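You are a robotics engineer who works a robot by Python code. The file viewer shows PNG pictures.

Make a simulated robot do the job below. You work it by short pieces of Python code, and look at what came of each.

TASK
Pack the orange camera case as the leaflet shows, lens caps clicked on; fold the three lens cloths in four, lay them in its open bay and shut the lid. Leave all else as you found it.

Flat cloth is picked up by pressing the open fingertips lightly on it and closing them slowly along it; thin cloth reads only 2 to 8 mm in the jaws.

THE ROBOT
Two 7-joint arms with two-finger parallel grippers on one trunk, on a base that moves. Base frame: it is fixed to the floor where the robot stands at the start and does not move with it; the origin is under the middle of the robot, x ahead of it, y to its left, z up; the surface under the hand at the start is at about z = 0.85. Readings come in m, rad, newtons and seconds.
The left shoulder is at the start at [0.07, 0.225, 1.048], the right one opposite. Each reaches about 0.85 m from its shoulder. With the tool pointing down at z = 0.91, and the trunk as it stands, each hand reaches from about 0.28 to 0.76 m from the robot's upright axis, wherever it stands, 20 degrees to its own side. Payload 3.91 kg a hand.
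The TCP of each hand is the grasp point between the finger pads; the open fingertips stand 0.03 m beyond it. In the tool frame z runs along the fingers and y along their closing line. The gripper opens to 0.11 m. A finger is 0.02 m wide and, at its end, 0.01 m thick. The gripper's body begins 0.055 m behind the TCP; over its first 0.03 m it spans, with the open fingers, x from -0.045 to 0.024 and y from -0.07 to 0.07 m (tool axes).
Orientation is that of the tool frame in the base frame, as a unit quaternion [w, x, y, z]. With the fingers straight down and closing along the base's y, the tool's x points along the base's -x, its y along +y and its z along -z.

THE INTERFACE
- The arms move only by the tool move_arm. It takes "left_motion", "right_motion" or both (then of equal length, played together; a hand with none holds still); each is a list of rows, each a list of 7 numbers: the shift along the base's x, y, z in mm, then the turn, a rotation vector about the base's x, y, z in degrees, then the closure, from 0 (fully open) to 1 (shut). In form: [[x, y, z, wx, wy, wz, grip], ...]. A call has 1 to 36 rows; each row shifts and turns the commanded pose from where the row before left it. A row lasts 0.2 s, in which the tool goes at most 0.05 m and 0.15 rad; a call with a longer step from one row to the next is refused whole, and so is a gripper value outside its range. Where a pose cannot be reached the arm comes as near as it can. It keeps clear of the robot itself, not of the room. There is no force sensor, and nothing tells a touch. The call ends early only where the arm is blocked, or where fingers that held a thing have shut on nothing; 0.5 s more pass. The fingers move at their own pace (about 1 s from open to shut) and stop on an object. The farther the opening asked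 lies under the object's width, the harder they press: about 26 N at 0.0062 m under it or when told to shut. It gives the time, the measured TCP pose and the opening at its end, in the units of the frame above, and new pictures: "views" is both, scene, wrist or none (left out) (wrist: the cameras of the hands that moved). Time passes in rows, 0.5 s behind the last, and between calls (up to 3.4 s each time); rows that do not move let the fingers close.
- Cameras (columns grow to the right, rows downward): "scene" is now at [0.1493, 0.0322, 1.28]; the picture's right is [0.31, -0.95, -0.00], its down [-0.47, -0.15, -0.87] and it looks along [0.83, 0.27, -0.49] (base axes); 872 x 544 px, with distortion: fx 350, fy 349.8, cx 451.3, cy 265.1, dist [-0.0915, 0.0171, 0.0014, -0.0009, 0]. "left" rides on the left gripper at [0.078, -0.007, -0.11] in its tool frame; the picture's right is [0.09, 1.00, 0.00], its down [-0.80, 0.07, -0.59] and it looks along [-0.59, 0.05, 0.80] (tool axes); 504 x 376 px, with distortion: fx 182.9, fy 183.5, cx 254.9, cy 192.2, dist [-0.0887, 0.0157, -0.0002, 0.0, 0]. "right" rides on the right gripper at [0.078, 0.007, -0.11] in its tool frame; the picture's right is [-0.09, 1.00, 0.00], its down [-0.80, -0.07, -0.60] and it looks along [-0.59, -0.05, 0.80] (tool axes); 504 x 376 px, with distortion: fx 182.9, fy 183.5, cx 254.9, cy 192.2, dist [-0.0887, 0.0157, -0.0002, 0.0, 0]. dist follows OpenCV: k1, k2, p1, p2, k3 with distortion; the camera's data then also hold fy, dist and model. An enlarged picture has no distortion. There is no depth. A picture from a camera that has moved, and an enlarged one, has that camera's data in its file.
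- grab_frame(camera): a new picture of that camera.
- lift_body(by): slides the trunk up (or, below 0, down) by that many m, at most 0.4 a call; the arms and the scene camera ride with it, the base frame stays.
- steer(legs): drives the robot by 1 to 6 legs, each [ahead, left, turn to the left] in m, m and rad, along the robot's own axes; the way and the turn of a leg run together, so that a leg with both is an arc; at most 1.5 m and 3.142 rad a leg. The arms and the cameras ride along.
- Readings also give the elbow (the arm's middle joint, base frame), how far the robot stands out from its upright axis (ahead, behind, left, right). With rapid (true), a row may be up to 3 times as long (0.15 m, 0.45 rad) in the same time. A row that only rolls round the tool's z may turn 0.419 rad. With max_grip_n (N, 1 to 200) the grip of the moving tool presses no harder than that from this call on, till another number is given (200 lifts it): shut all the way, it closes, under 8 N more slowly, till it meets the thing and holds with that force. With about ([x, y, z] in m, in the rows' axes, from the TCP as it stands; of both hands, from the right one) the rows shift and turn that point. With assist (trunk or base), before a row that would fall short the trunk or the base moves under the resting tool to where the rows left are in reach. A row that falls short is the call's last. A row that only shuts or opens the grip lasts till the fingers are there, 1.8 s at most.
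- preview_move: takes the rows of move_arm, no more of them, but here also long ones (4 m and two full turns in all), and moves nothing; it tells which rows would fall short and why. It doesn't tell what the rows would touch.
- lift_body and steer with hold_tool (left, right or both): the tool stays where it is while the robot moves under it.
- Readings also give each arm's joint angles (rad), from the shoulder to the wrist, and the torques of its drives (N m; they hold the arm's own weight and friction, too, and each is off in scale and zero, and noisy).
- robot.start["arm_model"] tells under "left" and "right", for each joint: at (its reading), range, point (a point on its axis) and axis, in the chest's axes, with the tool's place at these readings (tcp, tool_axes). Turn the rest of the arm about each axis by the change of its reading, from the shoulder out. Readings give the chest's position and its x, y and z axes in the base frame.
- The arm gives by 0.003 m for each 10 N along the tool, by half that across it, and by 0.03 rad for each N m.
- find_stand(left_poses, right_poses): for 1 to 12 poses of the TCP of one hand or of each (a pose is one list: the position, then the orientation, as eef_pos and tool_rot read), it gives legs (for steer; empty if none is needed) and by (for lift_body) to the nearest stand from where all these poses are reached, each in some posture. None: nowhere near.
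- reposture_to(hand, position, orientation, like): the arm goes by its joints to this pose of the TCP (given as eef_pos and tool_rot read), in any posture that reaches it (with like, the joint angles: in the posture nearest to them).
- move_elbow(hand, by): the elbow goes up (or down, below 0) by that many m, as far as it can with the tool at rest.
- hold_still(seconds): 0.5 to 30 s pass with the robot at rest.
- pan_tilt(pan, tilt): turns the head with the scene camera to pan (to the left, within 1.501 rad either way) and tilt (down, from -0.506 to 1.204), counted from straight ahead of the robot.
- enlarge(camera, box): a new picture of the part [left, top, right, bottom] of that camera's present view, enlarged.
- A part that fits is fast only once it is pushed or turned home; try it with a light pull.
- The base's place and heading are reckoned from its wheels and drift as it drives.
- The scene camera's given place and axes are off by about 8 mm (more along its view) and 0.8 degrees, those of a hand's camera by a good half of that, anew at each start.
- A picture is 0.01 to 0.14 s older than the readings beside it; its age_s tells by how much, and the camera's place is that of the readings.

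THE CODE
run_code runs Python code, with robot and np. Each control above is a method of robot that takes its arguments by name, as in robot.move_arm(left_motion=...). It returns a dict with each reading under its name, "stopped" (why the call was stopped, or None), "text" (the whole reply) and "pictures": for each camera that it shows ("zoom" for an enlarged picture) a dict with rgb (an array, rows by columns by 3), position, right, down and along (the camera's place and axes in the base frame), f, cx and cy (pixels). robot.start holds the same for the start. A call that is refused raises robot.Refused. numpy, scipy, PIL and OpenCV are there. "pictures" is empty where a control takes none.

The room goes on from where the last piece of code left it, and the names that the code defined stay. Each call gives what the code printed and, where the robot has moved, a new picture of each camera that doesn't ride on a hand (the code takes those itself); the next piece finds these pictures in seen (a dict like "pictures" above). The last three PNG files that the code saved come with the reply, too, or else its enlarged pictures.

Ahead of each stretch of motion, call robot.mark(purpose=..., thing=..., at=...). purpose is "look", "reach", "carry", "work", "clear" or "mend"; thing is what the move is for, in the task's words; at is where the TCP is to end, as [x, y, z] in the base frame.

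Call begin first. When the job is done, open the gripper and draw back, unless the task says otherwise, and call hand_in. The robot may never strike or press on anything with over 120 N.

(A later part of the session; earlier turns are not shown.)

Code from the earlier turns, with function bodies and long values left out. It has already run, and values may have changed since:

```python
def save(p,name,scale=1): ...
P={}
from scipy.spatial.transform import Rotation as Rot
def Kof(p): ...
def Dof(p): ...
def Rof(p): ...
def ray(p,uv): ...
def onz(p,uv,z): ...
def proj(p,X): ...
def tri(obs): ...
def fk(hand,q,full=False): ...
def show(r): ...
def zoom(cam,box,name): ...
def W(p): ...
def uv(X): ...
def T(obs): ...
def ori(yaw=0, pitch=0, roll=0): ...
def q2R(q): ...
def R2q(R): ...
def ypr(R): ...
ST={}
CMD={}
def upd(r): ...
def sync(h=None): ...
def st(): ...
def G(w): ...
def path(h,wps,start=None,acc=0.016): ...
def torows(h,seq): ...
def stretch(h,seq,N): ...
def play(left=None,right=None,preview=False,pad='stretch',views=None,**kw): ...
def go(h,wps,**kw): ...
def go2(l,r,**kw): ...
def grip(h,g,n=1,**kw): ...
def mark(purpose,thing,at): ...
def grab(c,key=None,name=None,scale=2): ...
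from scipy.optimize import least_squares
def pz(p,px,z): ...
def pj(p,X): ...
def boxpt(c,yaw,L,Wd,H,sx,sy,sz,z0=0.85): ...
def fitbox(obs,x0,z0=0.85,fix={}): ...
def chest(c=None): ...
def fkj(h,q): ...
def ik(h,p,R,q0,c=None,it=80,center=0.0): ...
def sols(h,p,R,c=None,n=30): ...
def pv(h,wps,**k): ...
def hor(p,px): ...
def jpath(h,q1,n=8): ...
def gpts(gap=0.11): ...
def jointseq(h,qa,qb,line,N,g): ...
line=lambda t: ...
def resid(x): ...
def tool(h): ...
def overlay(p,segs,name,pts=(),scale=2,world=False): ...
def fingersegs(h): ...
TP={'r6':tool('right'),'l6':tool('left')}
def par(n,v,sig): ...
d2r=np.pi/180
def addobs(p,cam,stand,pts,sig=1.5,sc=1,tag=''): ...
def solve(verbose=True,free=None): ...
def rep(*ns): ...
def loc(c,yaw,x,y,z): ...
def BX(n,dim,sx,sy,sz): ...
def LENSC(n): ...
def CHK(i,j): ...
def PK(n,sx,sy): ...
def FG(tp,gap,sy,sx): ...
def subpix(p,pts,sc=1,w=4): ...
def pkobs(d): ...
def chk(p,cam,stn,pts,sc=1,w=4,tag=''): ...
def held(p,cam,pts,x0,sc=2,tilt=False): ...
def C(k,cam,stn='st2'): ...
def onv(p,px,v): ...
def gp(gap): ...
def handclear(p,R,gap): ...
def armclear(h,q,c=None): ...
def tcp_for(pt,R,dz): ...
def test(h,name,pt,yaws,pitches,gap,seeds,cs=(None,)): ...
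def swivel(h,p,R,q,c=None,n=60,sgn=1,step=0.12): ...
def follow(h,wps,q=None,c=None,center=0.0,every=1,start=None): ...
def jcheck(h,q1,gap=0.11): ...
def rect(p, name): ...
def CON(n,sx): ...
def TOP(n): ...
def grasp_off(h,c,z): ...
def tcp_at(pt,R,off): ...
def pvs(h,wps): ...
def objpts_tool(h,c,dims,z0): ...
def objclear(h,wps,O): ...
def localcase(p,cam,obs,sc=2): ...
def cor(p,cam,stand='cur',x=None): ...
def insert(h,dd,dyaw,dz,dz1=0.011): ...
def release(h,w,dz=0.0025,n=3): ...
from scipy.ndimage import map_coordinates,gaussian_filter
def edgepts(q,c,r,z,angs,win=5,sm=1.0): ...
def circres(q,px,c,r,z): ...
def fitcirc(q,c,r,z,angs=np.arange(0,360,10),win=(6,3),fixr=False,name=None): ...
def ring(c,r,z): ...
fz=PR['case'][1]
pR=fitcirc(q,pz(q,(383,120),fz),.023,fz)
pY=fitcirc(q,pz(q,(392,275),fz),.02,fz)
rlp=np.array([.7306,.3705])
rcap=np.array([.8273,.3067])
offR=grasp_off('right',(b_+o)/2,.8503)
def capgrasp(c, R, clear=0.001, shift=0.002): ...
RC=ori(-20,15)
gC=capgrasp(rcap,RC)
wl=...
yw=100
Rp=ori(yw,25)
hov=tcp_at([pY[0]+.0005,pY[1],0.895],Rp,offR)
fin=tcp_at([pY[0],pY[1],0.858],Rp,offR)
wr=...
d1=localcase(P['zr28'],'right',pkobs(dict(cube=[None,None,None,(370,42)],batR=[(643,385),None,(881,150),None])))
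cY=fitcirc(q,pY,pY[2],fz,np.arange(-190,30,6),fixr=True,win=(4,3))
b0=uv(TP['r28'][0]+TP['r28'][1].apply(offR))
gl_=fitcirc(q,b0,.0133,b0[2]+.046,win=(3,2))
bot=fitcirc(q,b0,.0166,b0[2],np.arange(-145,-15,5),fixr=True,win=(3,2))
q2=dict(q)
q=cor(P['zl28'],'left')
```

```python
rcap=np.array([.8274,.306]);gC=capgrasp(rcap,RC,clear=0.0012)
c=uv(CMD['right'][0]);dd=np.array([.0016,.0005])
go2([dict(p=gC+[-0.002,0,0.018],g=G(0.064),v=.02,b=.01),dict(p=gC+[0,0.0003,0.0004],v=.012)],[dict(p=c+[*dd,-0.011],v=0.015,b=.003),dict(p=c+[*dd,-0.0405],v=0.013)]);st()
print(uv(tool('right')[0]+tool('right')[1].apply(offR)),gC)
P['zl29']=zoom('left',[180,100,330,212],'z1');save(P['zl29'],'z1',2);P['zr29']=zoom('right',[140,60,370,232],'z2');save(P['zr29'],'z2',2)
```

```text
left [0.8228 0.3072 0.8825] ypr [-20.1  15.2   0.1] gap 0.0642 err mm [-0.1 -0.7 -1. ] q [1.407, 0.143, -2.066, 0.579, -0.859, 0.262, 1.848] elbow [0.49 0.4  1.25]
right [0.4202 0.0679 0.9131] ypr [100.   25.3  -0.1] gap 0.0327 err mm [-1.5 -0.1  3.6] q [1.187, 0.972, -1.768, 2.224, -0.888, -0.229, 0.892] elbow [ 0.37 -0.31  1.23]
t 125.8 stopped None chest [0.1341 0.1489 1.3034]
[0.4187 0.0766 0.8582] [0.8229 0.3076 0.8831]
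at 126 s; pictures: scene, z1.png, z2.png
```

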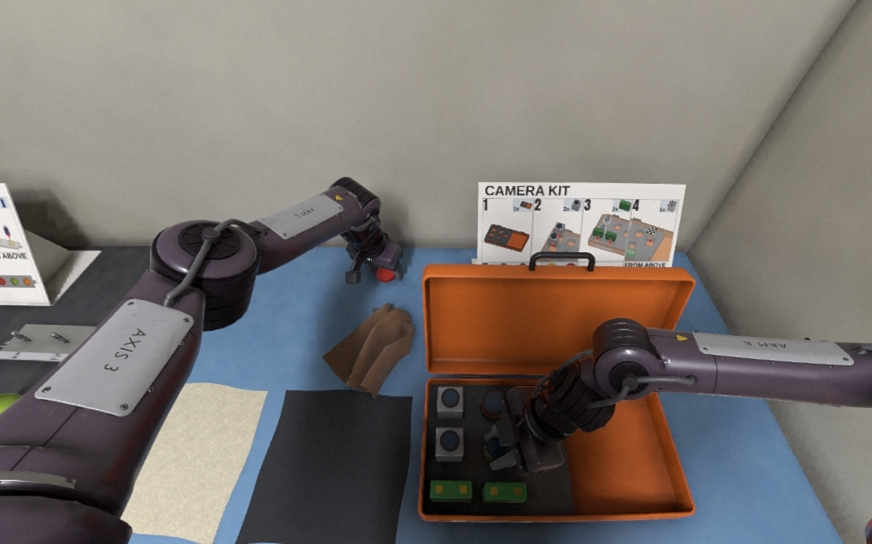

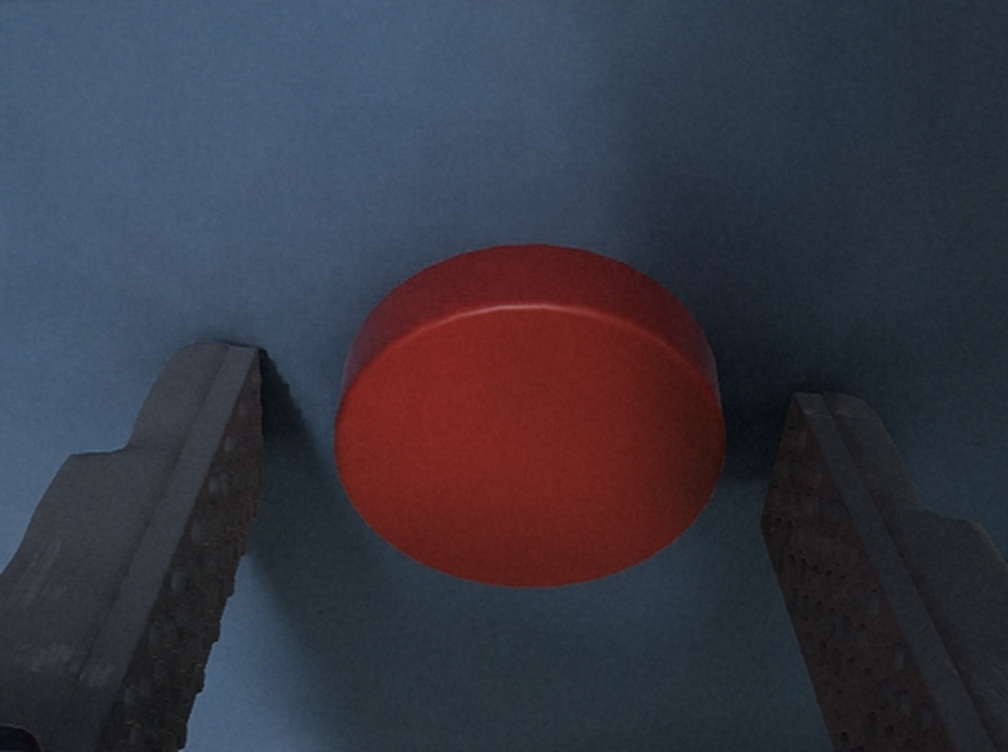

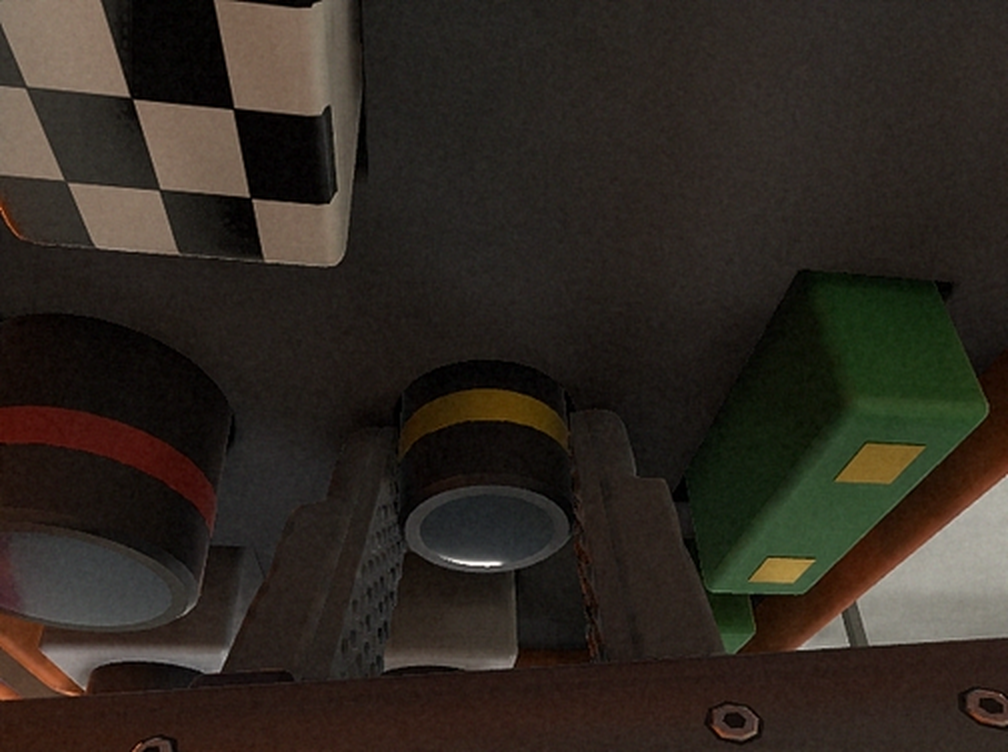

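```python
c=uv(CMD['right'][0]);mark('clear','yellow lens',[0.42,0.05,0.99])
play(right=[(W(c+[0,0,.003]),CMD['right'][1],G(.043))]*5,left=[(CMD['left'][0],CMD['left'][1],1.)]*5);st()
P['zl30']=zoom('left',[180,100,330,212],'z1');q=cor(P['zl30'],'left')
o=fitcirc(q,rcap,.0234,.8608,np.arange(-80,40,5),win=(6,4,3),fixr=True);b_=fitcirc(q,o,.0234,.8503,np.arange(100,220,5),fixr=True,win=(6,4,3))
offL=grasp_off('left',(o+b_)/2,.8503);print(offL)
q=cor(P['z26y'],'scene');yc=fitcirc(q,pz(q,(337,414),.8608),.019,.8608,win=(10,5,3));print(yc)
Rp=ori(-91,15);hov=tcp_at([pR[0],pR[1]-0.002,0.932],Rp,offL);fin=tcp_at([pR[0],pR[1]-0.002,0.91],Rp,offL)
wl=[dict(d=[-0.01,0,0.07],b=0.035,v=.035),dict(p=[0.66,0.33,0.98],R=ori(-50,15),b=0.06),dict(p=[0.46,0.30,0.99],R=ori(-85,10),b=0.07),dict(p=hov+[-0.01,0.0,0.028],R=Rp,b=0.02),dict(p=hov,v=0.02)]
RYC=ori(45);gYC=capgrasp(yc,RYC,clear=.0012,shift=0)
wr=[dict(d=[0,-0.005,0.06],b=0.03,v=.035),dict(p=[0.46,-0.12,0.985],R=ori(85,5),b=0.08),dict(p=[0.48,-0.33,0.98],R=ori(55,0),g=G(.06),b=0.06),dict(p=gYC+[0,0,0.075],R=RYC,b=.02),dict(p=gYC+[0,0,0.04],v=.025)]
hc=np.min([handclear(uv(p),R,.047) for p,R,g in path('left',wl+[dict(p=fin)])],0);hr=np.min([handclear(uv(p),R,.06) for p,R,g in path('right',wr+[dict(p=gYC)])],0);print(hc,hr)
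t=go2(wl,wr,preview=True)['text']
if 'every' in t and hc[0]>.015 and hr[[0,1,3]].min()>.018 and .043<ST['left_finger_gap']<.049:
    mark('carry','red lens cap',fin)
    go2(wl,wr);st()
    TP['l31']=tool('left');P['zl31']=zoom('left',[180,90,330,202],'z1');save(P['zl31'],'z1',2)
    TP['r31']=tool('right');P['zr31']=zoom('right',[180,80,330,192],'z2');save(P['zr31'],'z2',2)
    P['z31']=zoom('scene',[440,365,560,465],'z3')
```

```text
left [0.8227 0.3075 0.8826] ypr [-20.2  15.1   0.1] gap 0.0467 err mm [-0.2 -0.4 -0.9] q [1.408, 0.143, -2.065, 0.579, -0.862, 0.262, 1.847] elbow [0.49 0.4  1.25]
right [0.4203 0.0673 0.9134] ypr [99.9 25.3 -0.1] gap 0.0426 err mm [-1.4 -0.6  0.9] q [1.187, 0.976, -1.766, 2.225, -0.89, -0.227, 0.89] elbow [ 0.37 -0.31  1.23]
t 128.1 stopped None chest [0.1344 0.1487 1.3032]
circle [0.8265 0.306  0.0234] n 24 med res mm 0.09
circle [0.8267 0.306  0.0234] n 24 med res mm 0.06
[ 0.0043 -0.0002  0.0323]
circle [ 0.5538 -0.354   0.0199] n 35 med res mm 0.01
[ 0.5538 -0.354   0.0199]
[0.0216 0.1352 0.0203 0.5458] [0.0271 0.0969 0.0524 0.0576]
rows 19 | every row is in reach
left [0.4902 0.0762 0.964 ] ypr [-90.9  15.1  -0.2] gap 0.0467 err mm [-0.2 -0.  -0.3] q [1.691, 0.182, -1.967, 1.878, -0.915, -0.021, 1.651] elbow [0.5  0.41 1.33]
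right [ 0.5536 -0.3551  0.9222] ypr [45.3  0.4 -0.1] gap 0.0597 err mm [-0.2 -1.1  0.7] q [1.354, 1.367, -1.686, 1.473, -1.23, -0.012, 0.89] elbow [ 0.28 -0.36  1.28]
t 133.1 stopped None chest [0.1336 0.1466 1.3022]
at 133 s; pictures: scene, z1.png, z2.png, z3.png
```

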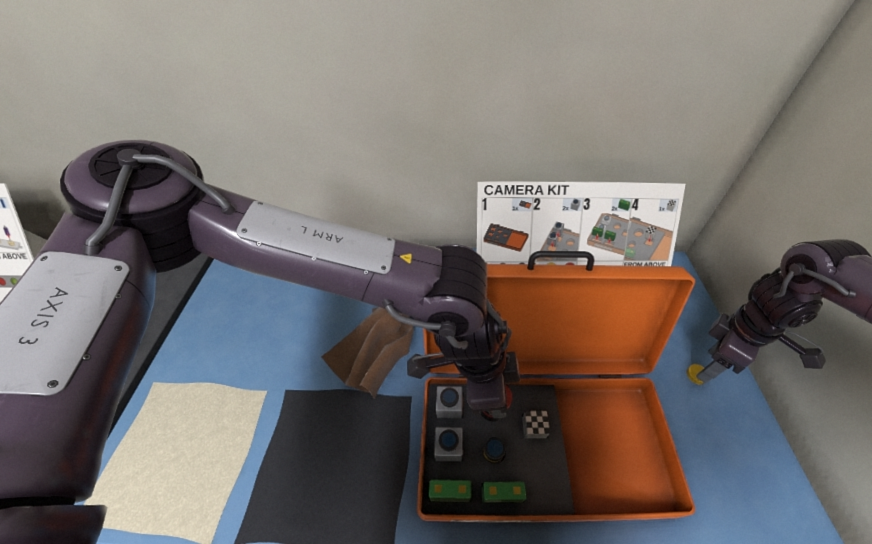

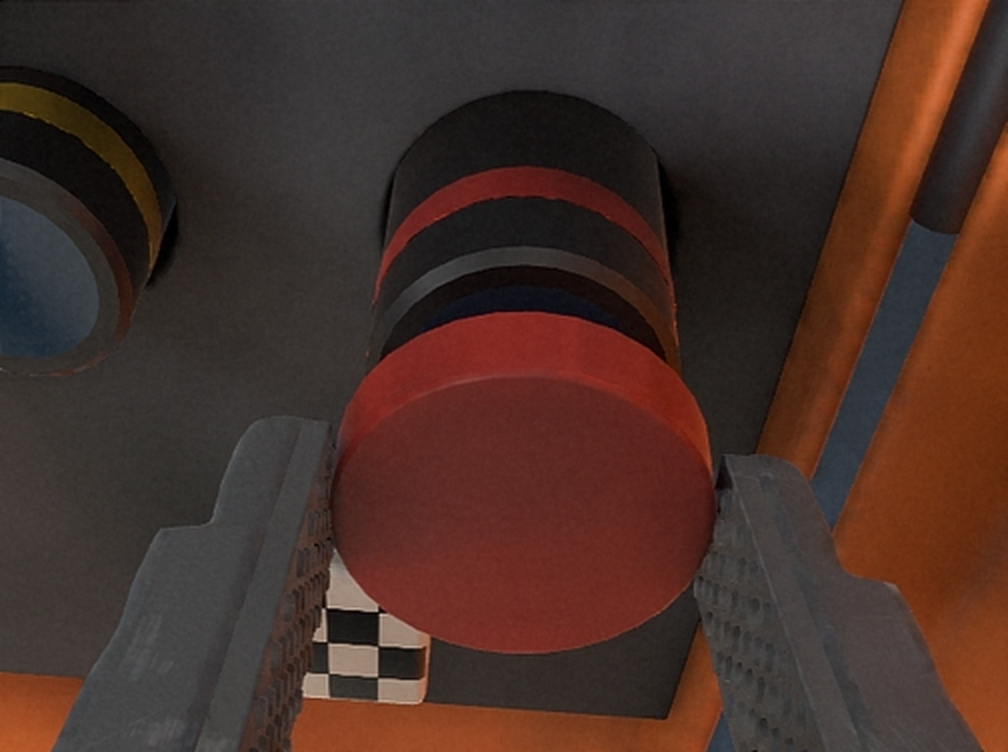

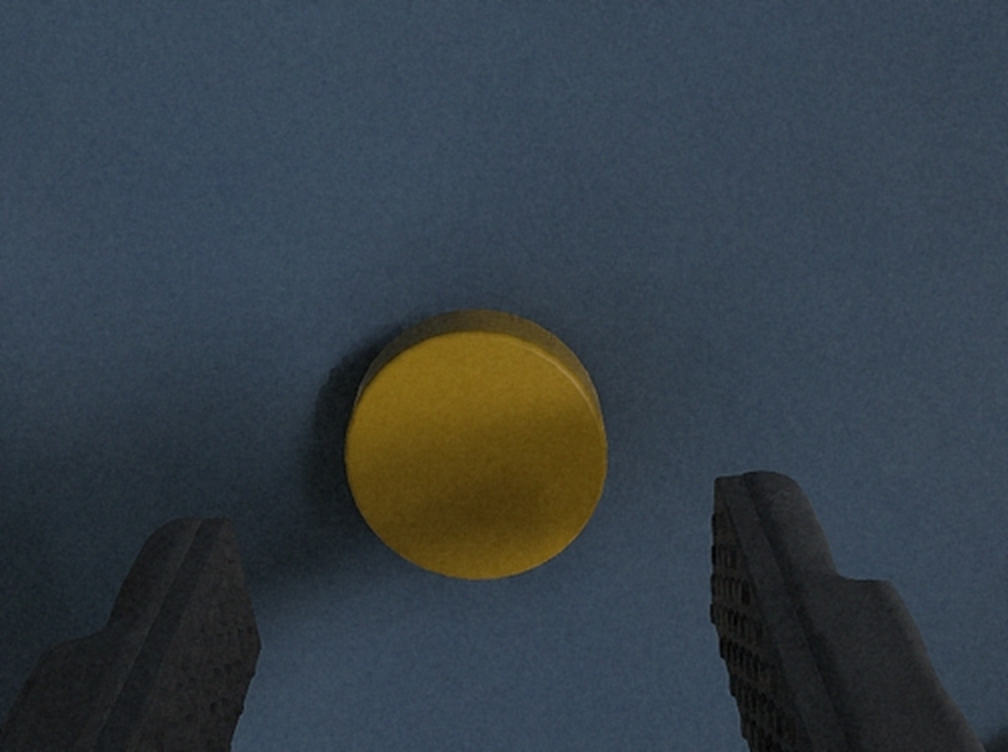

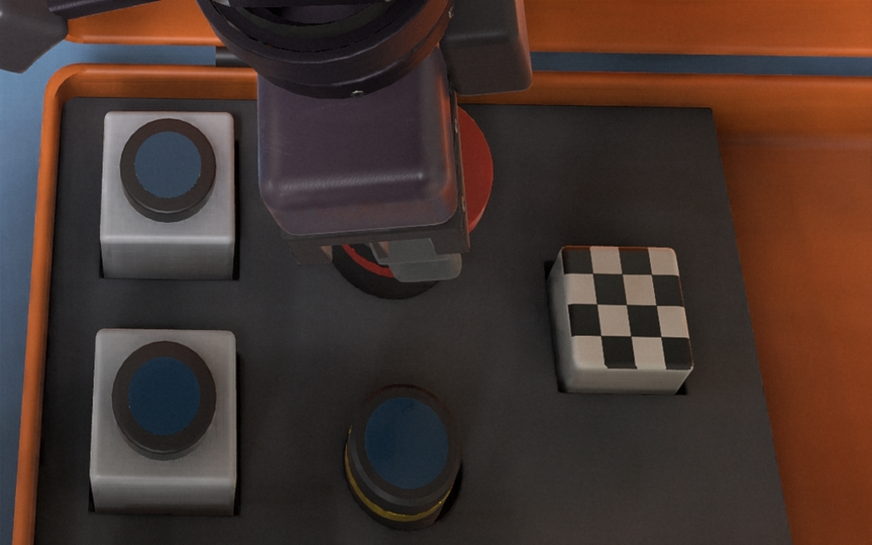

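```python
def zofpx(q,px,c,r,z0):
    f=lambda z:[np.hypot(*(pz(q,p,z[0])[:2]-c))-r for p in px];return least_squares(f,[z0],x_scale=.001).x[0]
q=cor(P['zl24'],'left')
hb=[zofpx(q,[np.array(p)/2],rlp,r,.89)-.8503 for p,r in(((492,246),.021),((492,260),.021),((492,279),.0208),((494,307),.0167))];print('heights',hb)
q=cor(P['zl26'],'left');hb2=[zofpx(q,[np.array(p)/2],np.array([.4899,.0725]),r,.94)-.8964 for p,r in(((493,326),.021),((493,343),.021),((494,371),.0208),((494,384),.0195),((494,400),.0167))];print(hb2)
q=cor(P['zl31'],'left');A=np.arange(25,160,5);z0=.8586;c0=[.49,.072];sg=[]
for hh,r,px in zip(hb2,(.021,.021,.0208,.0195,.0167),((527,166),(527,196),(527,246),(527,265),(527,287))):
    X=pz(q,np.array(px)/2,z0+hh);x=fitcirc(q,[X[0],X[1]-r],r,z0+hh,A if r>.02 else np.arange(60,125,4),win=(2,2),fixr=True);sg.append(ring(x,r,z0+hh))
print('pocket');fitcirc(q,c0,.0226,fz,A,win=(5,3),fixr=True)
b0=uv(TP['l31'][0]+TP['l31'][1].apply(offL));print('cap by kinematics',b0)
o=fitcirc(q,b0,.0234,b0[2]+.0105,np.arange(-150,-30,5),win=(6,4,3),fixr=True);b_=fitcirc(q,b0,.0234,b0[2],np.arange(30,150,5),fixr=True,win=(6,4,3))
overlay(q,sg+[ring(o,.0234,b0[2]+.0105),ring(b_,.0234,b0[2])],'z1')
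q=cor(P['zr31'],'right')
for H in(.009,.010,.011):
    o2=fitcirc(q,yc,.0195,.8503+H-.0005,np.arange(-55,145,8),win=(10,4,3));b2=fitcirc(q,o2,o2[2],.8503,np.arange(170,280,5),fixr=True,win=(5,3));print(H,(o2-b2)*1000)
```

```text
heights [np.float64(0.0395216954842722), np.float64(0.04825943557375867), np.float64(0.05842212728582108), np.float64(0.06031392781640432)]
[np.float64(0.038059216710994326), np.float64(0.04588289283130276), np.float64(0.05683916693013069), np.float64(0.058740906426995254), np.float64(0.058466237092938966)]
circle [0.4894 0.0714 0.021 ] n 21 med res mm 0.03
circle [0.4896 0.0716 0.021 ] n 26 med res mm 0.10
circle [0.4896 0.0715 0.0208] n 25 med res mm 0.05
circle [0.4897 0.0714 0.0195] n 17 med res mm 0.01
circle [0.4897 0.0713 0.0167] n 17 med res mm 0.06
pocket
circle [0.49   0.0716 0.0226] n 27 med res mm 0.08
cap by kinematics [0.4898 0.072  0.9317]
circle [0.4899 0.0708 0.0234] n 24 med res mm 0.09
circle [0.4899 0.0708 0.0234] n 24 med res mm 0.01
circle [ 0.5548 -0.3559  0.0198] n 25 med res mm 0.07
circle [ 0.5543 -0.3562  0.0198] n 21 med res mm 0.02
0.009 [0.4538 0.3236 0.    ]
circle [ 0.5544 -0.3561  0.0197] n 25 med res mm 0.06
circle [ 0.5542 -0.3563  0.0197] n 21 med res mm 0.06
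0.01 [0.1978 0.2014 0.    ]
circle [ 0.5541 -0.3563  0.0195] n 25 med res mm 0.01
circle [ 0.5541 -0.3564  0.0195] n 21 med res mm 0.06
0.011 [-0.011   0.0864  0.    ]
at 133 s; pictures: z1.png
```

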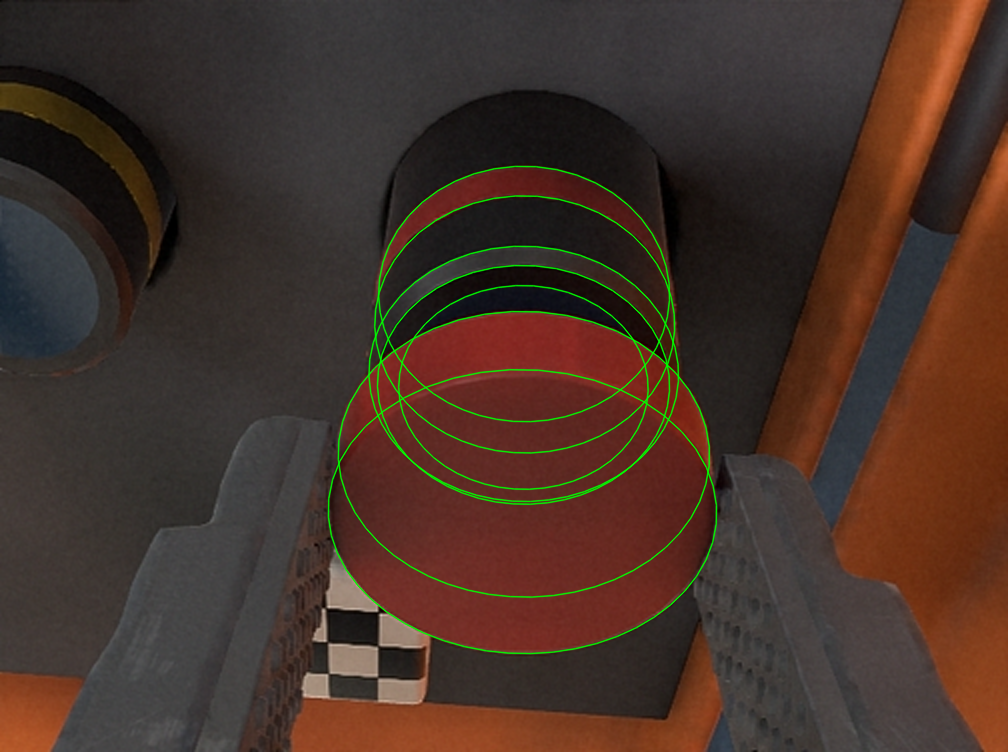

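```python
yc=np.array([.5541,-.3563]);gYC=capgrasp(yc,RYC,clear=.0012,shift=0)
c=uv(CMD['left'][0]);dd=np.array([-.0002,.0004]);mark('work','red lens cap',c+[0,0,-.023])
go2([dict(p=c+[*dd,-0.009],v=0.01,b=.003),dict(p=c+[*dd,-0.0235],v=0.005)],[dict(p=gYC+[0,0.0008,0.018],g=G(0.056),v=.02,b=.005),dict(p=gYC+[0.0003,0.0008,-0.0003],v=.012)]);st()
def capz(h,off): return uv(tool(h)[0]+tool(h)[1].apply(off))
print(capz('left',offL),ST['left_joint torques'],gYC)
TP['l32']=tool('left');P['zl32']=zoom('left',[180,90,330,202],'z1');save(P['zl32'],'z1',2)
P['zr32']=zoom('right',[180,100,330,212],'z2');save(P['zr32'],'z2',2)
```

```text
left [0.4898 0.0753 0.948 ] ypr [-91.   15.5  -0.2] gap 0.0467 err mm [-0.5 -1.4  7.2] q [1.644, 0.171, -1.998, 1.841, -0.88, -0.051, 1.614] elbow [0.5  0.41 1.32]
right [ 0.5526 -0.3558  0.8825] ypr [44.8  0.4 -0.1] gap 0.0555 err mm [-1.8 -0.3  1.3] q [1.265, 1.306, -1.726, 1.393, -1.107, 0.0, 0.885] elbow [ 0.29 -0.36  1.27]
t 134.1 stopped None chest [0.1313 0.1473 1.3072]
[0.4894 0.0708 0.9157] [8.44, -0.23, 2.62, -0.93, -0.62, -0.55, -0.16] [ 0.5541 -0.3563  0.8815]
at 134 s; pictures: scene, z1.png, z2.png
```

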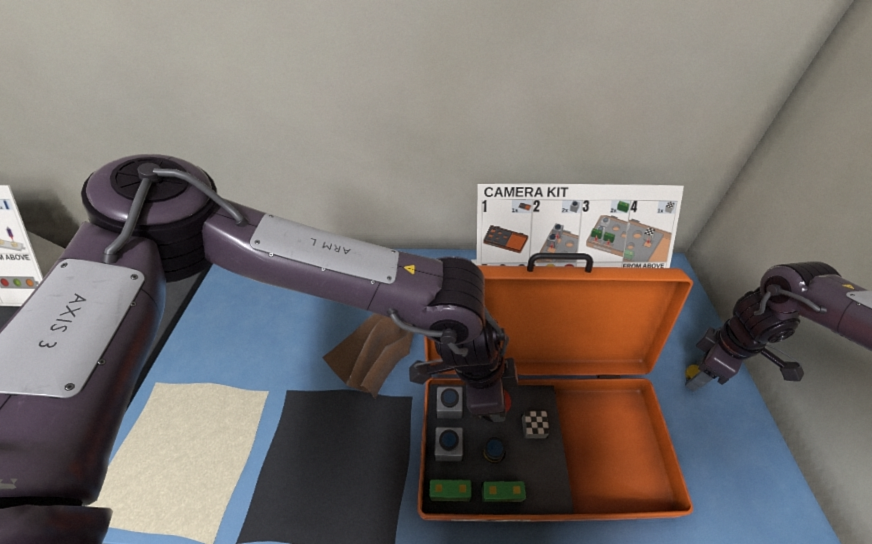

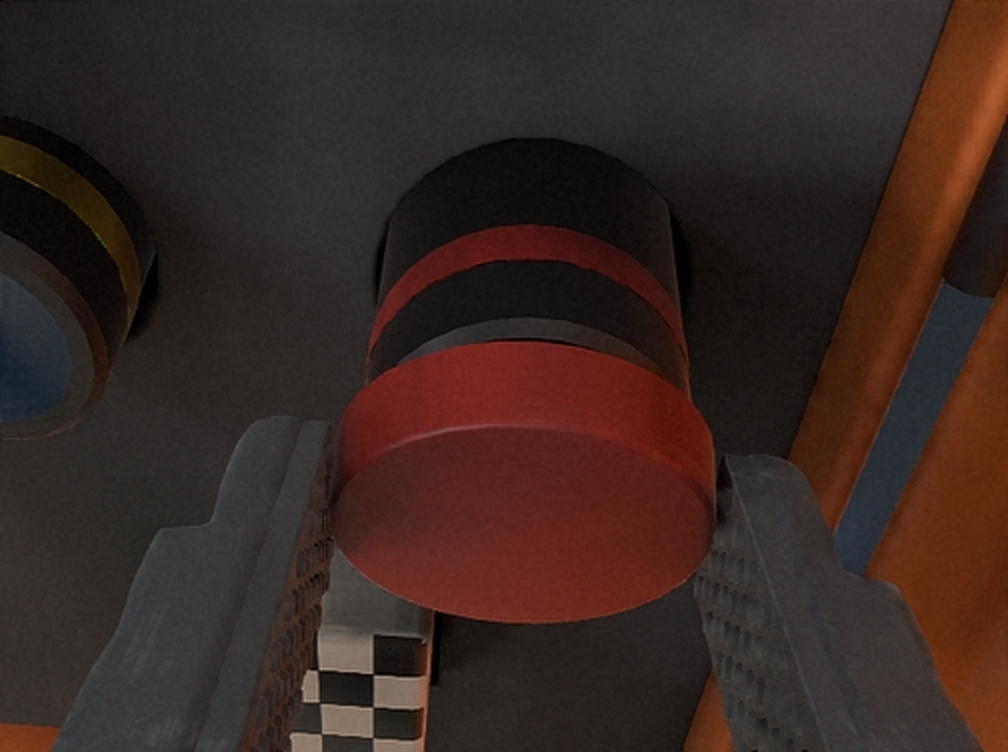

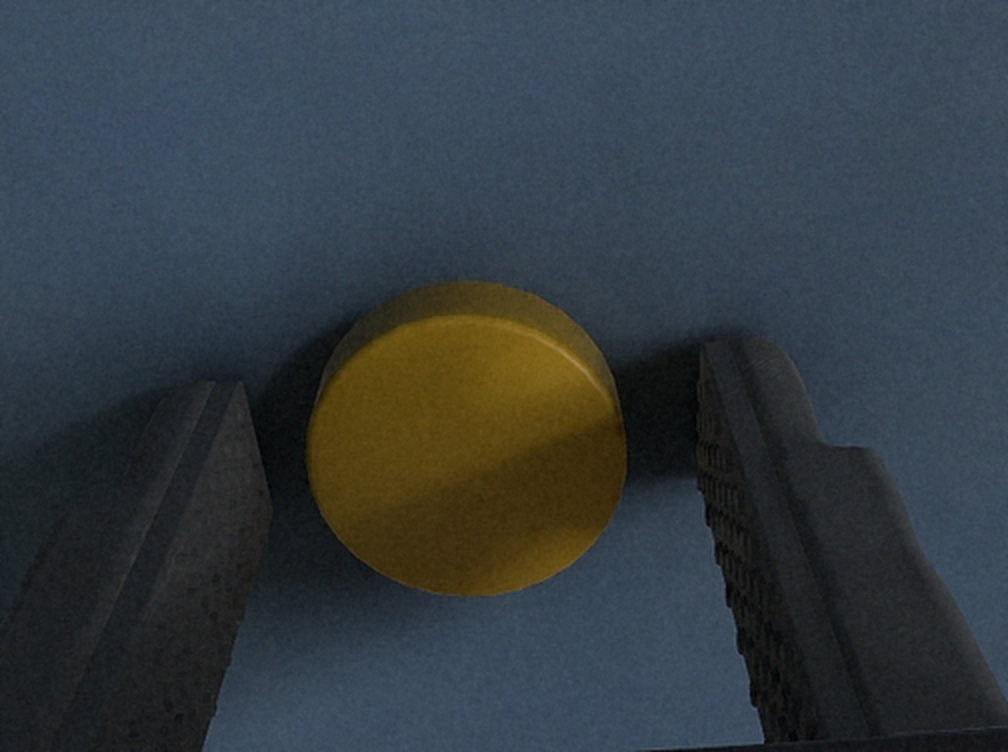

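```python
def ringR(c,R,r,z,angs=np.linspace(0,360,73)): return np.array(c)+R.apply(np.stack([r*np.cos(angs*d2r),r*np.sin(angs*d2r),z+0*angs],1))
def edges_curve(q,X,win,sm=1.0):
    im=gaussian_filter(q['rgb'].astype(float),(sm,sm,0));px=pj(q,X);tn=np.gradient(px,axis=0);out=[];ss=np.arange(-win,win+.01,.25)
    for p0,t in zip(px,tn):
        t=t/np.linalg.norm(t);n=np.array([t[1],-t[0]])
        pr=np.mean([[map_coordinates(im[...,k],[p0[1]+ss*n[1]+u_*t[1],p0[0]+ss*n[0]+u_*t[0]],order=1) for k in range(3)] for u_ in(-1,0,1)],0)
        g=np.linalg.norm(np.gradient(pr,axis=1),axis=0);i=np.argmax(g);out.append(p0+ss[i]*n)
    return np.array(out)
def curvedist(q,X,pts):
    px=pj(q,X);a=px[:-1];b=px[1:];out=[]
    for p in pts:
        t=np.clip(((p-a)*(b-a)).sum(1)/((b-a)**2).sum(1),0,1);d=p-(a+(b-a)*t[:,None]);i=np.argmin((d**2).sum(1));e=b[i]-a[i];out.append((d[i][0]*e[1]-d[i][1]*e[0])/np.linalg.norm(e))
    return np.array(out)
def fitcap(q,x0,Rr,near,H=.011,wins=(10,5,3),zsig=.0005):
    """x: centre (mid height) u,v,z, tilt about u, about v (deg); near: azimuth that faces the camera"""
    x=np.array(x0,float);mk=lambda x:Rot.from_rotvec([x[3]*d2r,x[4]*d2r,0])
    arcs=[(Rr,-H/2,near+np.arange(-60,61,5.)),(Rr-.0003,H/2-.0003,near+180+np.arange(-70,71,5.))]
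    for w in wins:
        E=[edges_curve(q,ringR(x[:3],mk(x),r,z,a),w) for r,z,a in arcs]
        f=lambda y:np.concatenate([curvedist(q,ringR(y[:3],mk(y),r,z,np.linspace(0,360,181)),e) for (r,z,a),e in zip(arcs,E)]+[[(y[2]-x0[2])/zsig*3,(y[4]-x0[4])/1.]])
        rr=least_squares(f,x,x_scale=[.001]*3+[1,1],loss='soft_l1');x=rr.x
    print('cap',x,'res %.2f'%np.median(np.abs(rr.fun)));return x,[ringR(x[:3],mk(x),r,z) for r,z,a in arcs]
q=cor(P['zl31'],'left');b0=uv(TP['l31'][0]+TP['l31'][1].apply(offL))
x,sg=fitcap(q,[b0[0],b0[1],b0[2]+.0055,0,0],.0234,90,zsig=.003)
x,sg=fitcap(q,[b0[0],b0[1],b0[2]+.0055,0,0],.0234,90,zsig=.0002)
q=cor(P['zl32'],'left');b0=capz('left',offL)
x,sg=fitcap(q,[b0[0],b0[1],b0[2]+.0055,14,0],.0234,90,zsig=.003,wins=(12,6,3))
A=np.arange(35,150,5);L=[]
for hh,r,px in zip(hb2,(.021,.021,.0208),((533,224),(533,258),(533,317))):
    X=pz(q,np.array(px)/2,z0+hh);xx=fitcirc(q,[X[0],X[1]-r],r,z0+hh,A if r>.0209 else np.arange(55,125,4),win=(2,2),fixr=True);sg.append(ring(xx,r,z0+hh))
overlay(q,sg,'z1')
save(zoom('scene',[450,370,540,440],'z2'),'z2')
```

```text
cap [0.4899 0.071  0.9374 0.0748 0.1355] res 0.21
cap [ 0.4899  0.0708  0.9372 -0.2283  0.1004] res 0.23
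cap [ 0.4895  0.0702  0.9219 14.8379 -0.0151] res 0.21
circle [0.4897 0.0714 0.021 ] n 23 med res mm 0.06
circle [0.4898 0.0717 0.021 ] n 23 med res mm 0.09
circle [0.4898 0.0715 0.0208] n 18 med res mm 0.04
at 134 s; pictures: z1.png, z2.png
```

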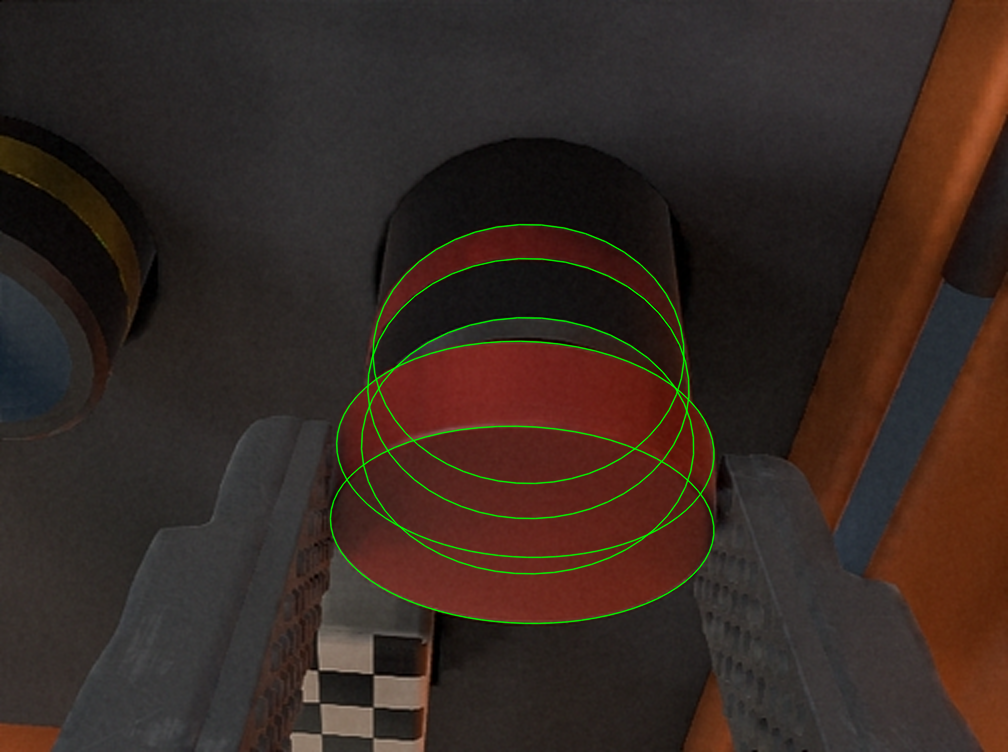

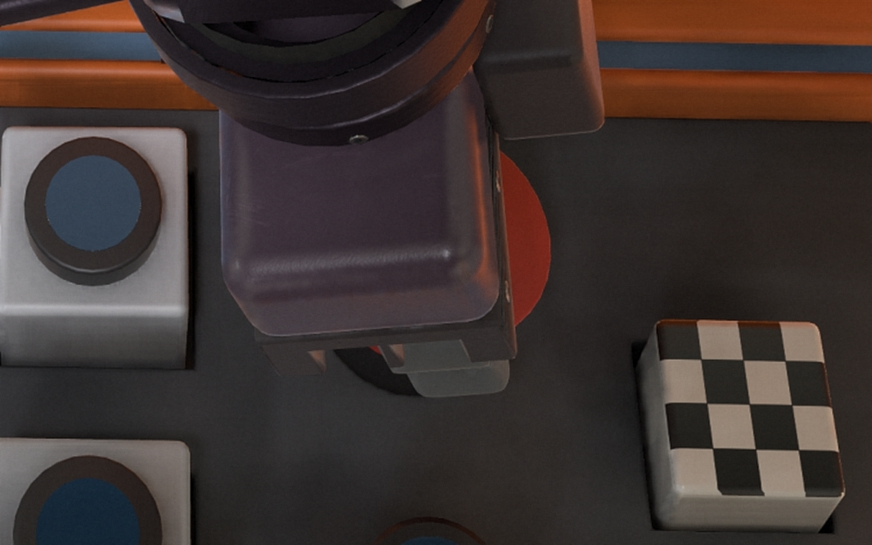

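```python
Rc=Rot.from_rotvec([x[3]*d2r,x[4]*d2r,0]);bc=x[:3]+Rc.apply([0,0,-.0055]);p_,R_=TP['l32'];offL=R_.inv().apply(W(bc)-p_);print(bc,offL)
R1=CMD['left'][1];R2=ori(-91,15.4+x[3]);bias=np.array([0.0003,0.0002,0.0003])
seq=[(W(tcp_at(np.array([.4897,.0720,.9150])+bias,R1,offL)),R1,1.),(W(tcp_at(np.array([.4897,.0724,.9162])+bias,R1,offL)),R1,1.)]
for k in range(1,6):
    R=ori(-91,15+(0.4+x[3])*k/5);seq.append((W(tcp_at(np.array([.4897,.0725,.9162-.0012*k/5])+bias,R,offL)),R,1.))
print(handclear(uv(seq[-1][0]),R2,.047));t=play(left=seq,preview=True)['text']
if 'every' in t:
    mark('mend','red lens cap',uv(seq[-1][0]));play(left=seq);st();print(capz('left',offL))
    TP['l33']=tool('left');P['zl33']=zoom('left',[180,90,330,202],'z1');save(P['zl33'],'z1',2)
    save(zoom('scene',[450,370,540,440],'z2'),'z2')
```

```text
[0.4895 0.0716 0.9166] [ 0.0048 -0.0001  0.0313]
[0.0225 0.1686 0.0223 0.5599]
rows 7 | every row is in reach
left [0.4904 0.0838 0.947 ] ypr [-91.2  30.4   0. ] gap 0.0467 err mm [ 0.1 -0.5  2.2] q [1.557, 0.412, -2.021, 1.948, -0.616, -0.106, 1.401] elbow [0.48 0.48 1.29]
right [ 0.5534 -0.3558  0.882 ] ypr [44.8  0.4 -0.1] gap 0.0555 err mm [-1.  -0.3  0.8] q [1.265, 1.306, -1.724, 1.391, -1.107, 0.002, 0.885] elbow [ 0.29 -0.36  1.27]
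t 135.9 stopped None chest [0.1326 0.1479 1.3069]
[0.4901 0.0722 0.9176]
at 136 s; pictures: scene, z1.png, z2.png
```

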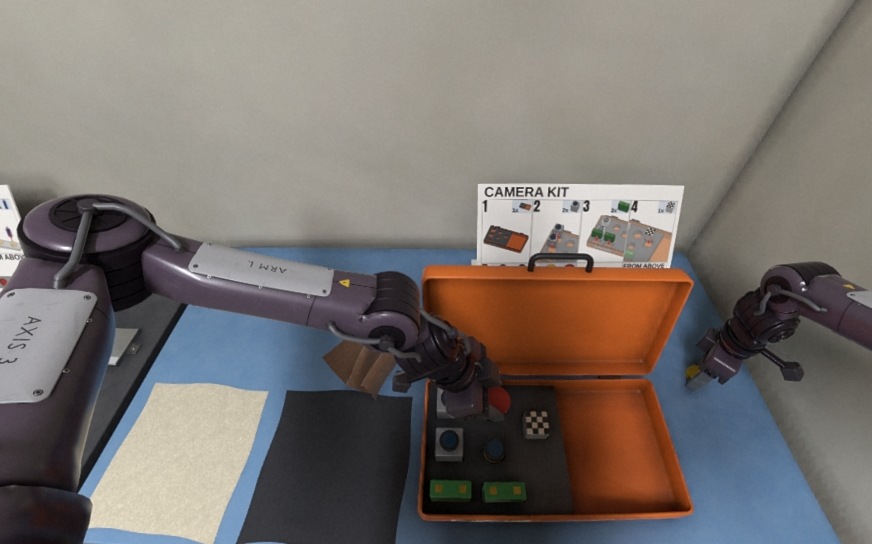

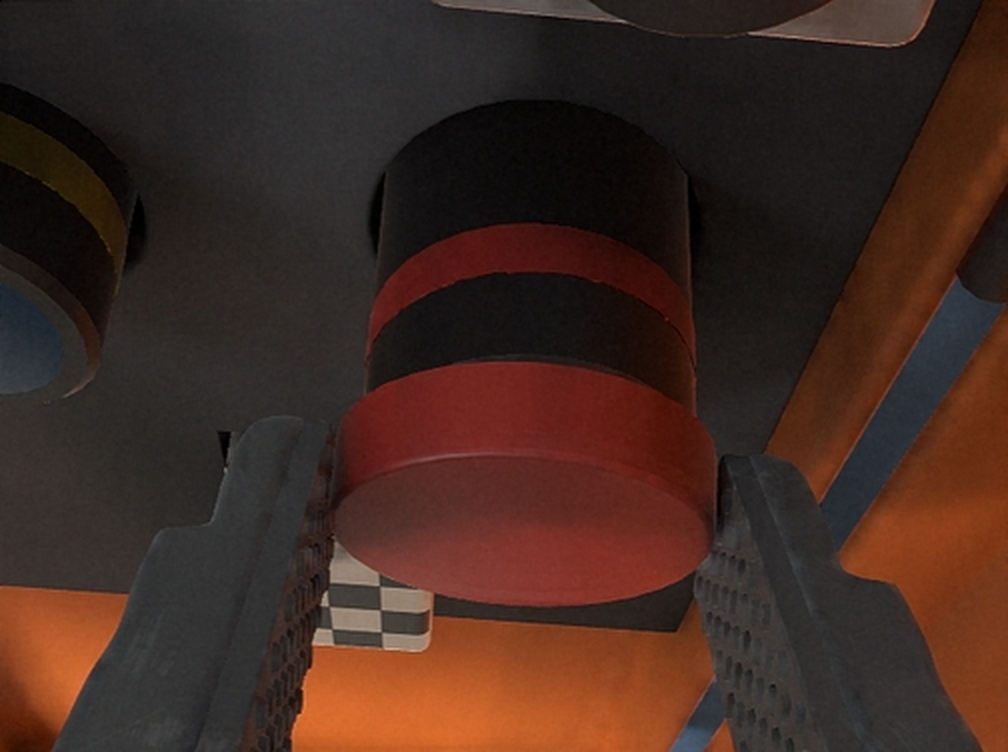

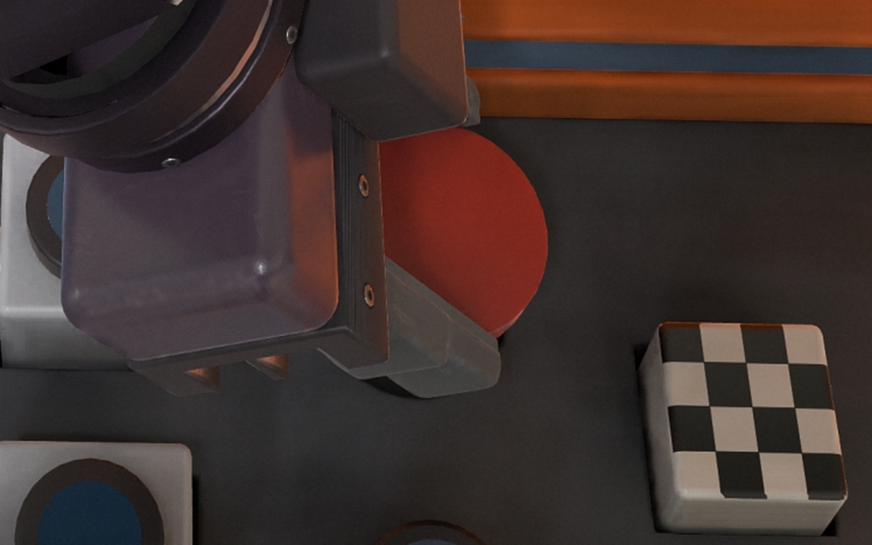

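```python
q=cor(P['zl33'],'left');b0=capz('left',offL)
x,sg=fitcap(q,[b0[0],b0[1],b0[2]+.0055,7,0],.0234,90,zsig=.003,wins=(12,6,3))
# joint fit of the band's two edges and the pocket's edge
views={'zl31':((527,166),(527,196),(527,90)),'zl32':((533,224),(533,258),(533,138)),'zl33':((535,223),(535,271),(535,99))}
E={}
for k,pxs in views.items():
    qq=cor(P[k],'left')
    for j,(px,zz,r) in enumerate(zip(pxs,(.897,.905,fz),(.021,.021,.0226))):
        X=pz(qq,np.array(px)/2,zz);c_=[X[0],X[1]-r];E[k,j]=edgepts(qq,c_,r,zz,np.arange(15,166,5) if j<2 else np.arange(45,136,5),3)
def f(y):
    e=[]
    for (k,j),pts in E.items():
        qq=cor(P[k],'left');c_,r,zz=((y[0:2],y[2],y[3]),(y[0:2],y[2],y[4]),(y[5:7],.0226,y[7]))[j]
        e.append(curvedist(qq,np.array(ringR([c_[0],c_[1],0],Rot.identity(),r,zz)),pts))
    return np.concatenate(e)
rr=least_squares(f,[.49,.072,.021,.897,.905,.49,.072,.879],x_scale=.001,loss='cauchy',f_scale=.5);print(rr.x,np.median(np.abs(rr.fun)))
y=rr.x;overlay(q,sg+[ring(y[:2],y[2],y[3]),ring(y[:2],y[2],y[4]),ring(y[5:7],.0226,y[7])],'z1')
print('bottom centre',x[:3]+Rot.from_rotvec([x[3]*d2r,x[4]*d2r,0]).apply([0,0,-.0055]))
```

```text
cap [0.4889 0.0741 0.9253 4.7965 3.5618] res 0.91
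[0.4896 0.0723 0.0212 0.8987 0.906  0.4901 0.0727 0.8814] 0.3757239327968461
bottom centre [0.4886 0.0745 0.9198]
at 136 s; pictures: z1.png
```

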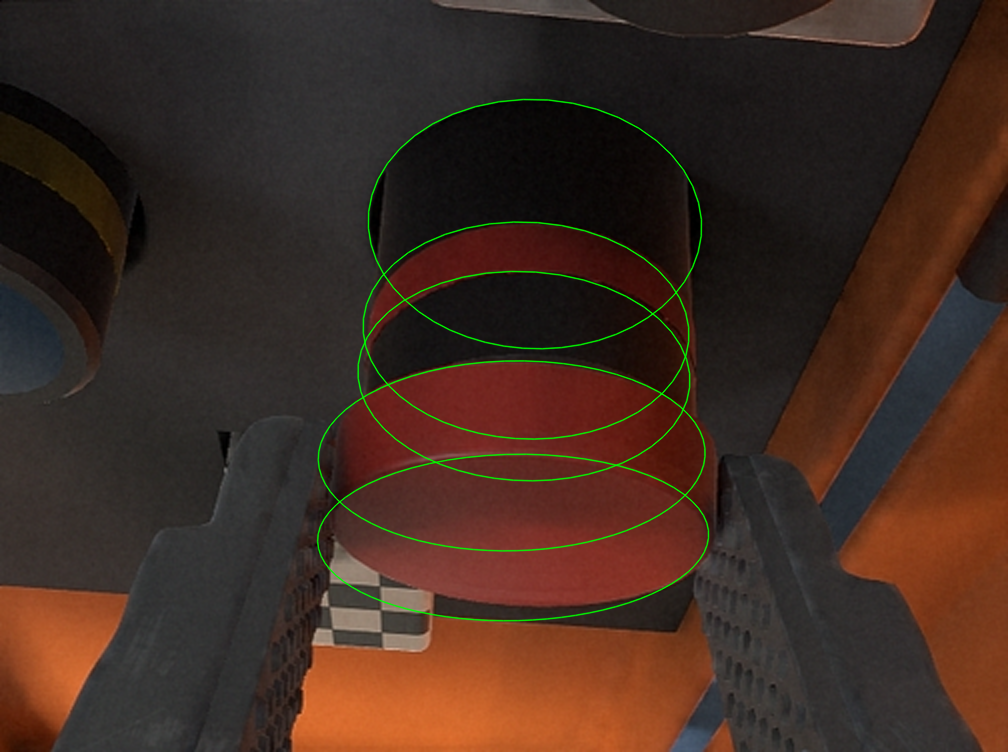

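```python
def fitcap2(q,x0,Rr,e_bot,e_top,H=.011):
    mk=lambda x:Rot.from_rotvec([x[3]*d2r,x[4]*d2r,0]);full=np.linspace(0,360,181)
    f=lambda y:np.concatenate([curvedist(q,ringR(y[:3],mk(y),Rr,-H/2,full),np.array(e_bot)/2-.25),curvedist(q,ringR(y[:3],mk(y),Rr-.0003,H/2-.0003,full),np.array(e_top)/2-.25),[(y[2]-x0[2])/.002,y[4]/.5]])
    return least_squares(f,x0,x_scale=[.001]*3+[1,1]).x
x1=fitcap2(q,[b0[0],b0[1],b0[2]+.0055,8,0],.0234,[(370,394),(450,369),(530,362),(620,375),(696,417)],[(380,571),(450,597),(530,606),(620,598),(692,568)]);print(x1)
x,sg=fitcap(q,x1,.0234,90,zsig=.003,wins=(3,2))
bc=x[:3]+Rot.from_rotvec([x[3]*d2r,x[4]*d2r,0]).apply([0,0,-.0055]);print('bottom centre',bc)
for k in views:
    qq=cor(P[k],'left')
    g=lambda c_:np.concatenate([curvedist(qq,np.array(ringR([c_[0],c_[1],0],Rot.identity(),y[2],y[3+j])),E[k,j]) for j in(0,1)])
    lc=least_squares(g,y[:2],x_scale=.001,loss='cauchy',f_scale=.5).x
    g=lambda c_:curvedist(qq,np.array(ringR([c_[0],c_[1],0],Rot.identity(),.0226,y[7])),E[k,2])
    print(k,'lens',lc,'pocket',least_squares(g,y[5:7],x_scale=.001,loss='cauchy',f_scale=.5).x)
overlay(q,sg+[ring(lc,y[2],y[3]),ring(lc,y[2],y[4]),ring(lc,.0208,.917)],'z1')
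```

```text
[0.4905 0.0705 0.9217 6.9508 0.0889]
cap [ 0.4902  0.0719  0.9227  7.2719 -0.386 ] res 0.24
bottom centre [0.4903 0.0726 0.9172]
zl31 lens [0.4895 0.0722] pocket [0.4899 0.0726]
zl32 lens [0.4896 0.0723] pocket [0.49   0.0727]
zl33 lens [0.4906 0.0722] pocket [0.4903 0.0727]
at 136 s; pictures: z1.png
```

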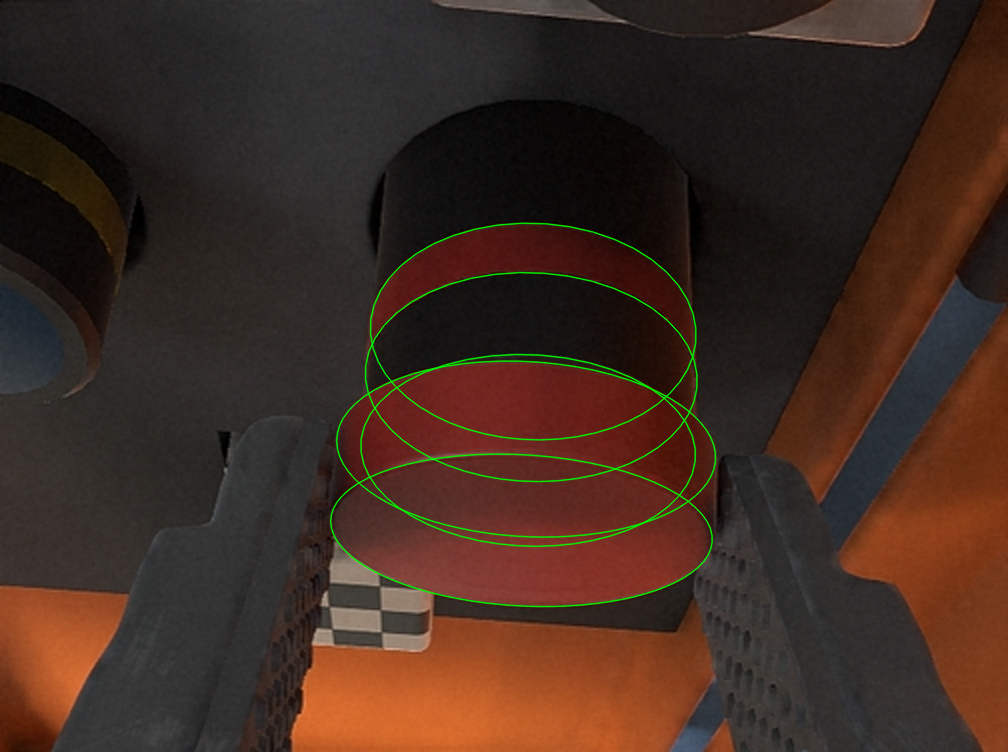

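```python
c=uv(CMD['left'][0]);R=CMD['left'][1]
play(left=[(W(c+[0,0.0022*k/3,0.0005]),R,1.) for k in(1,2,3)]+[(W(c+[0,0.0022,-0.0008]),R,1.)]);st();print(capz('left',offL))
def look_cap(key):
    TP[key]=tool('left');P[key]=zoom('left',[180,90,330,202],'z1');save(P[key],'z1',2)
look_cap('zl34');save(zoom('scene',[450,370,540,440],'z2'),'z2')
```

```text
left [0.4904 0.086  0.945 ] ypr [-91.2  30.6   0.1] gap 0.0467 err mm [ 0.1 -0.5  1. ] q [1.552, 0.424, -2.026, 1.955, -0.606, -0.112, 1.389] elbow [0.48 0.48 1.29]
right [ 0.5536 -0.3562  0.8819] ypr [44.8  0.4 -0.1] gap 0.0555 err mm [-0.8 -0.7  0.7] q [1.265, 1.307, -1.724, 1.395, -1.107, 0.0, 0.885] elbow [ 0.29 -0.36  1.27]
t 137.1 stopped None chest [0.1331 0.1472 1.3069]
[0.4901 0.0743 0.9156]
at 137 s; pictures: scene, z1.png, z2.png
```

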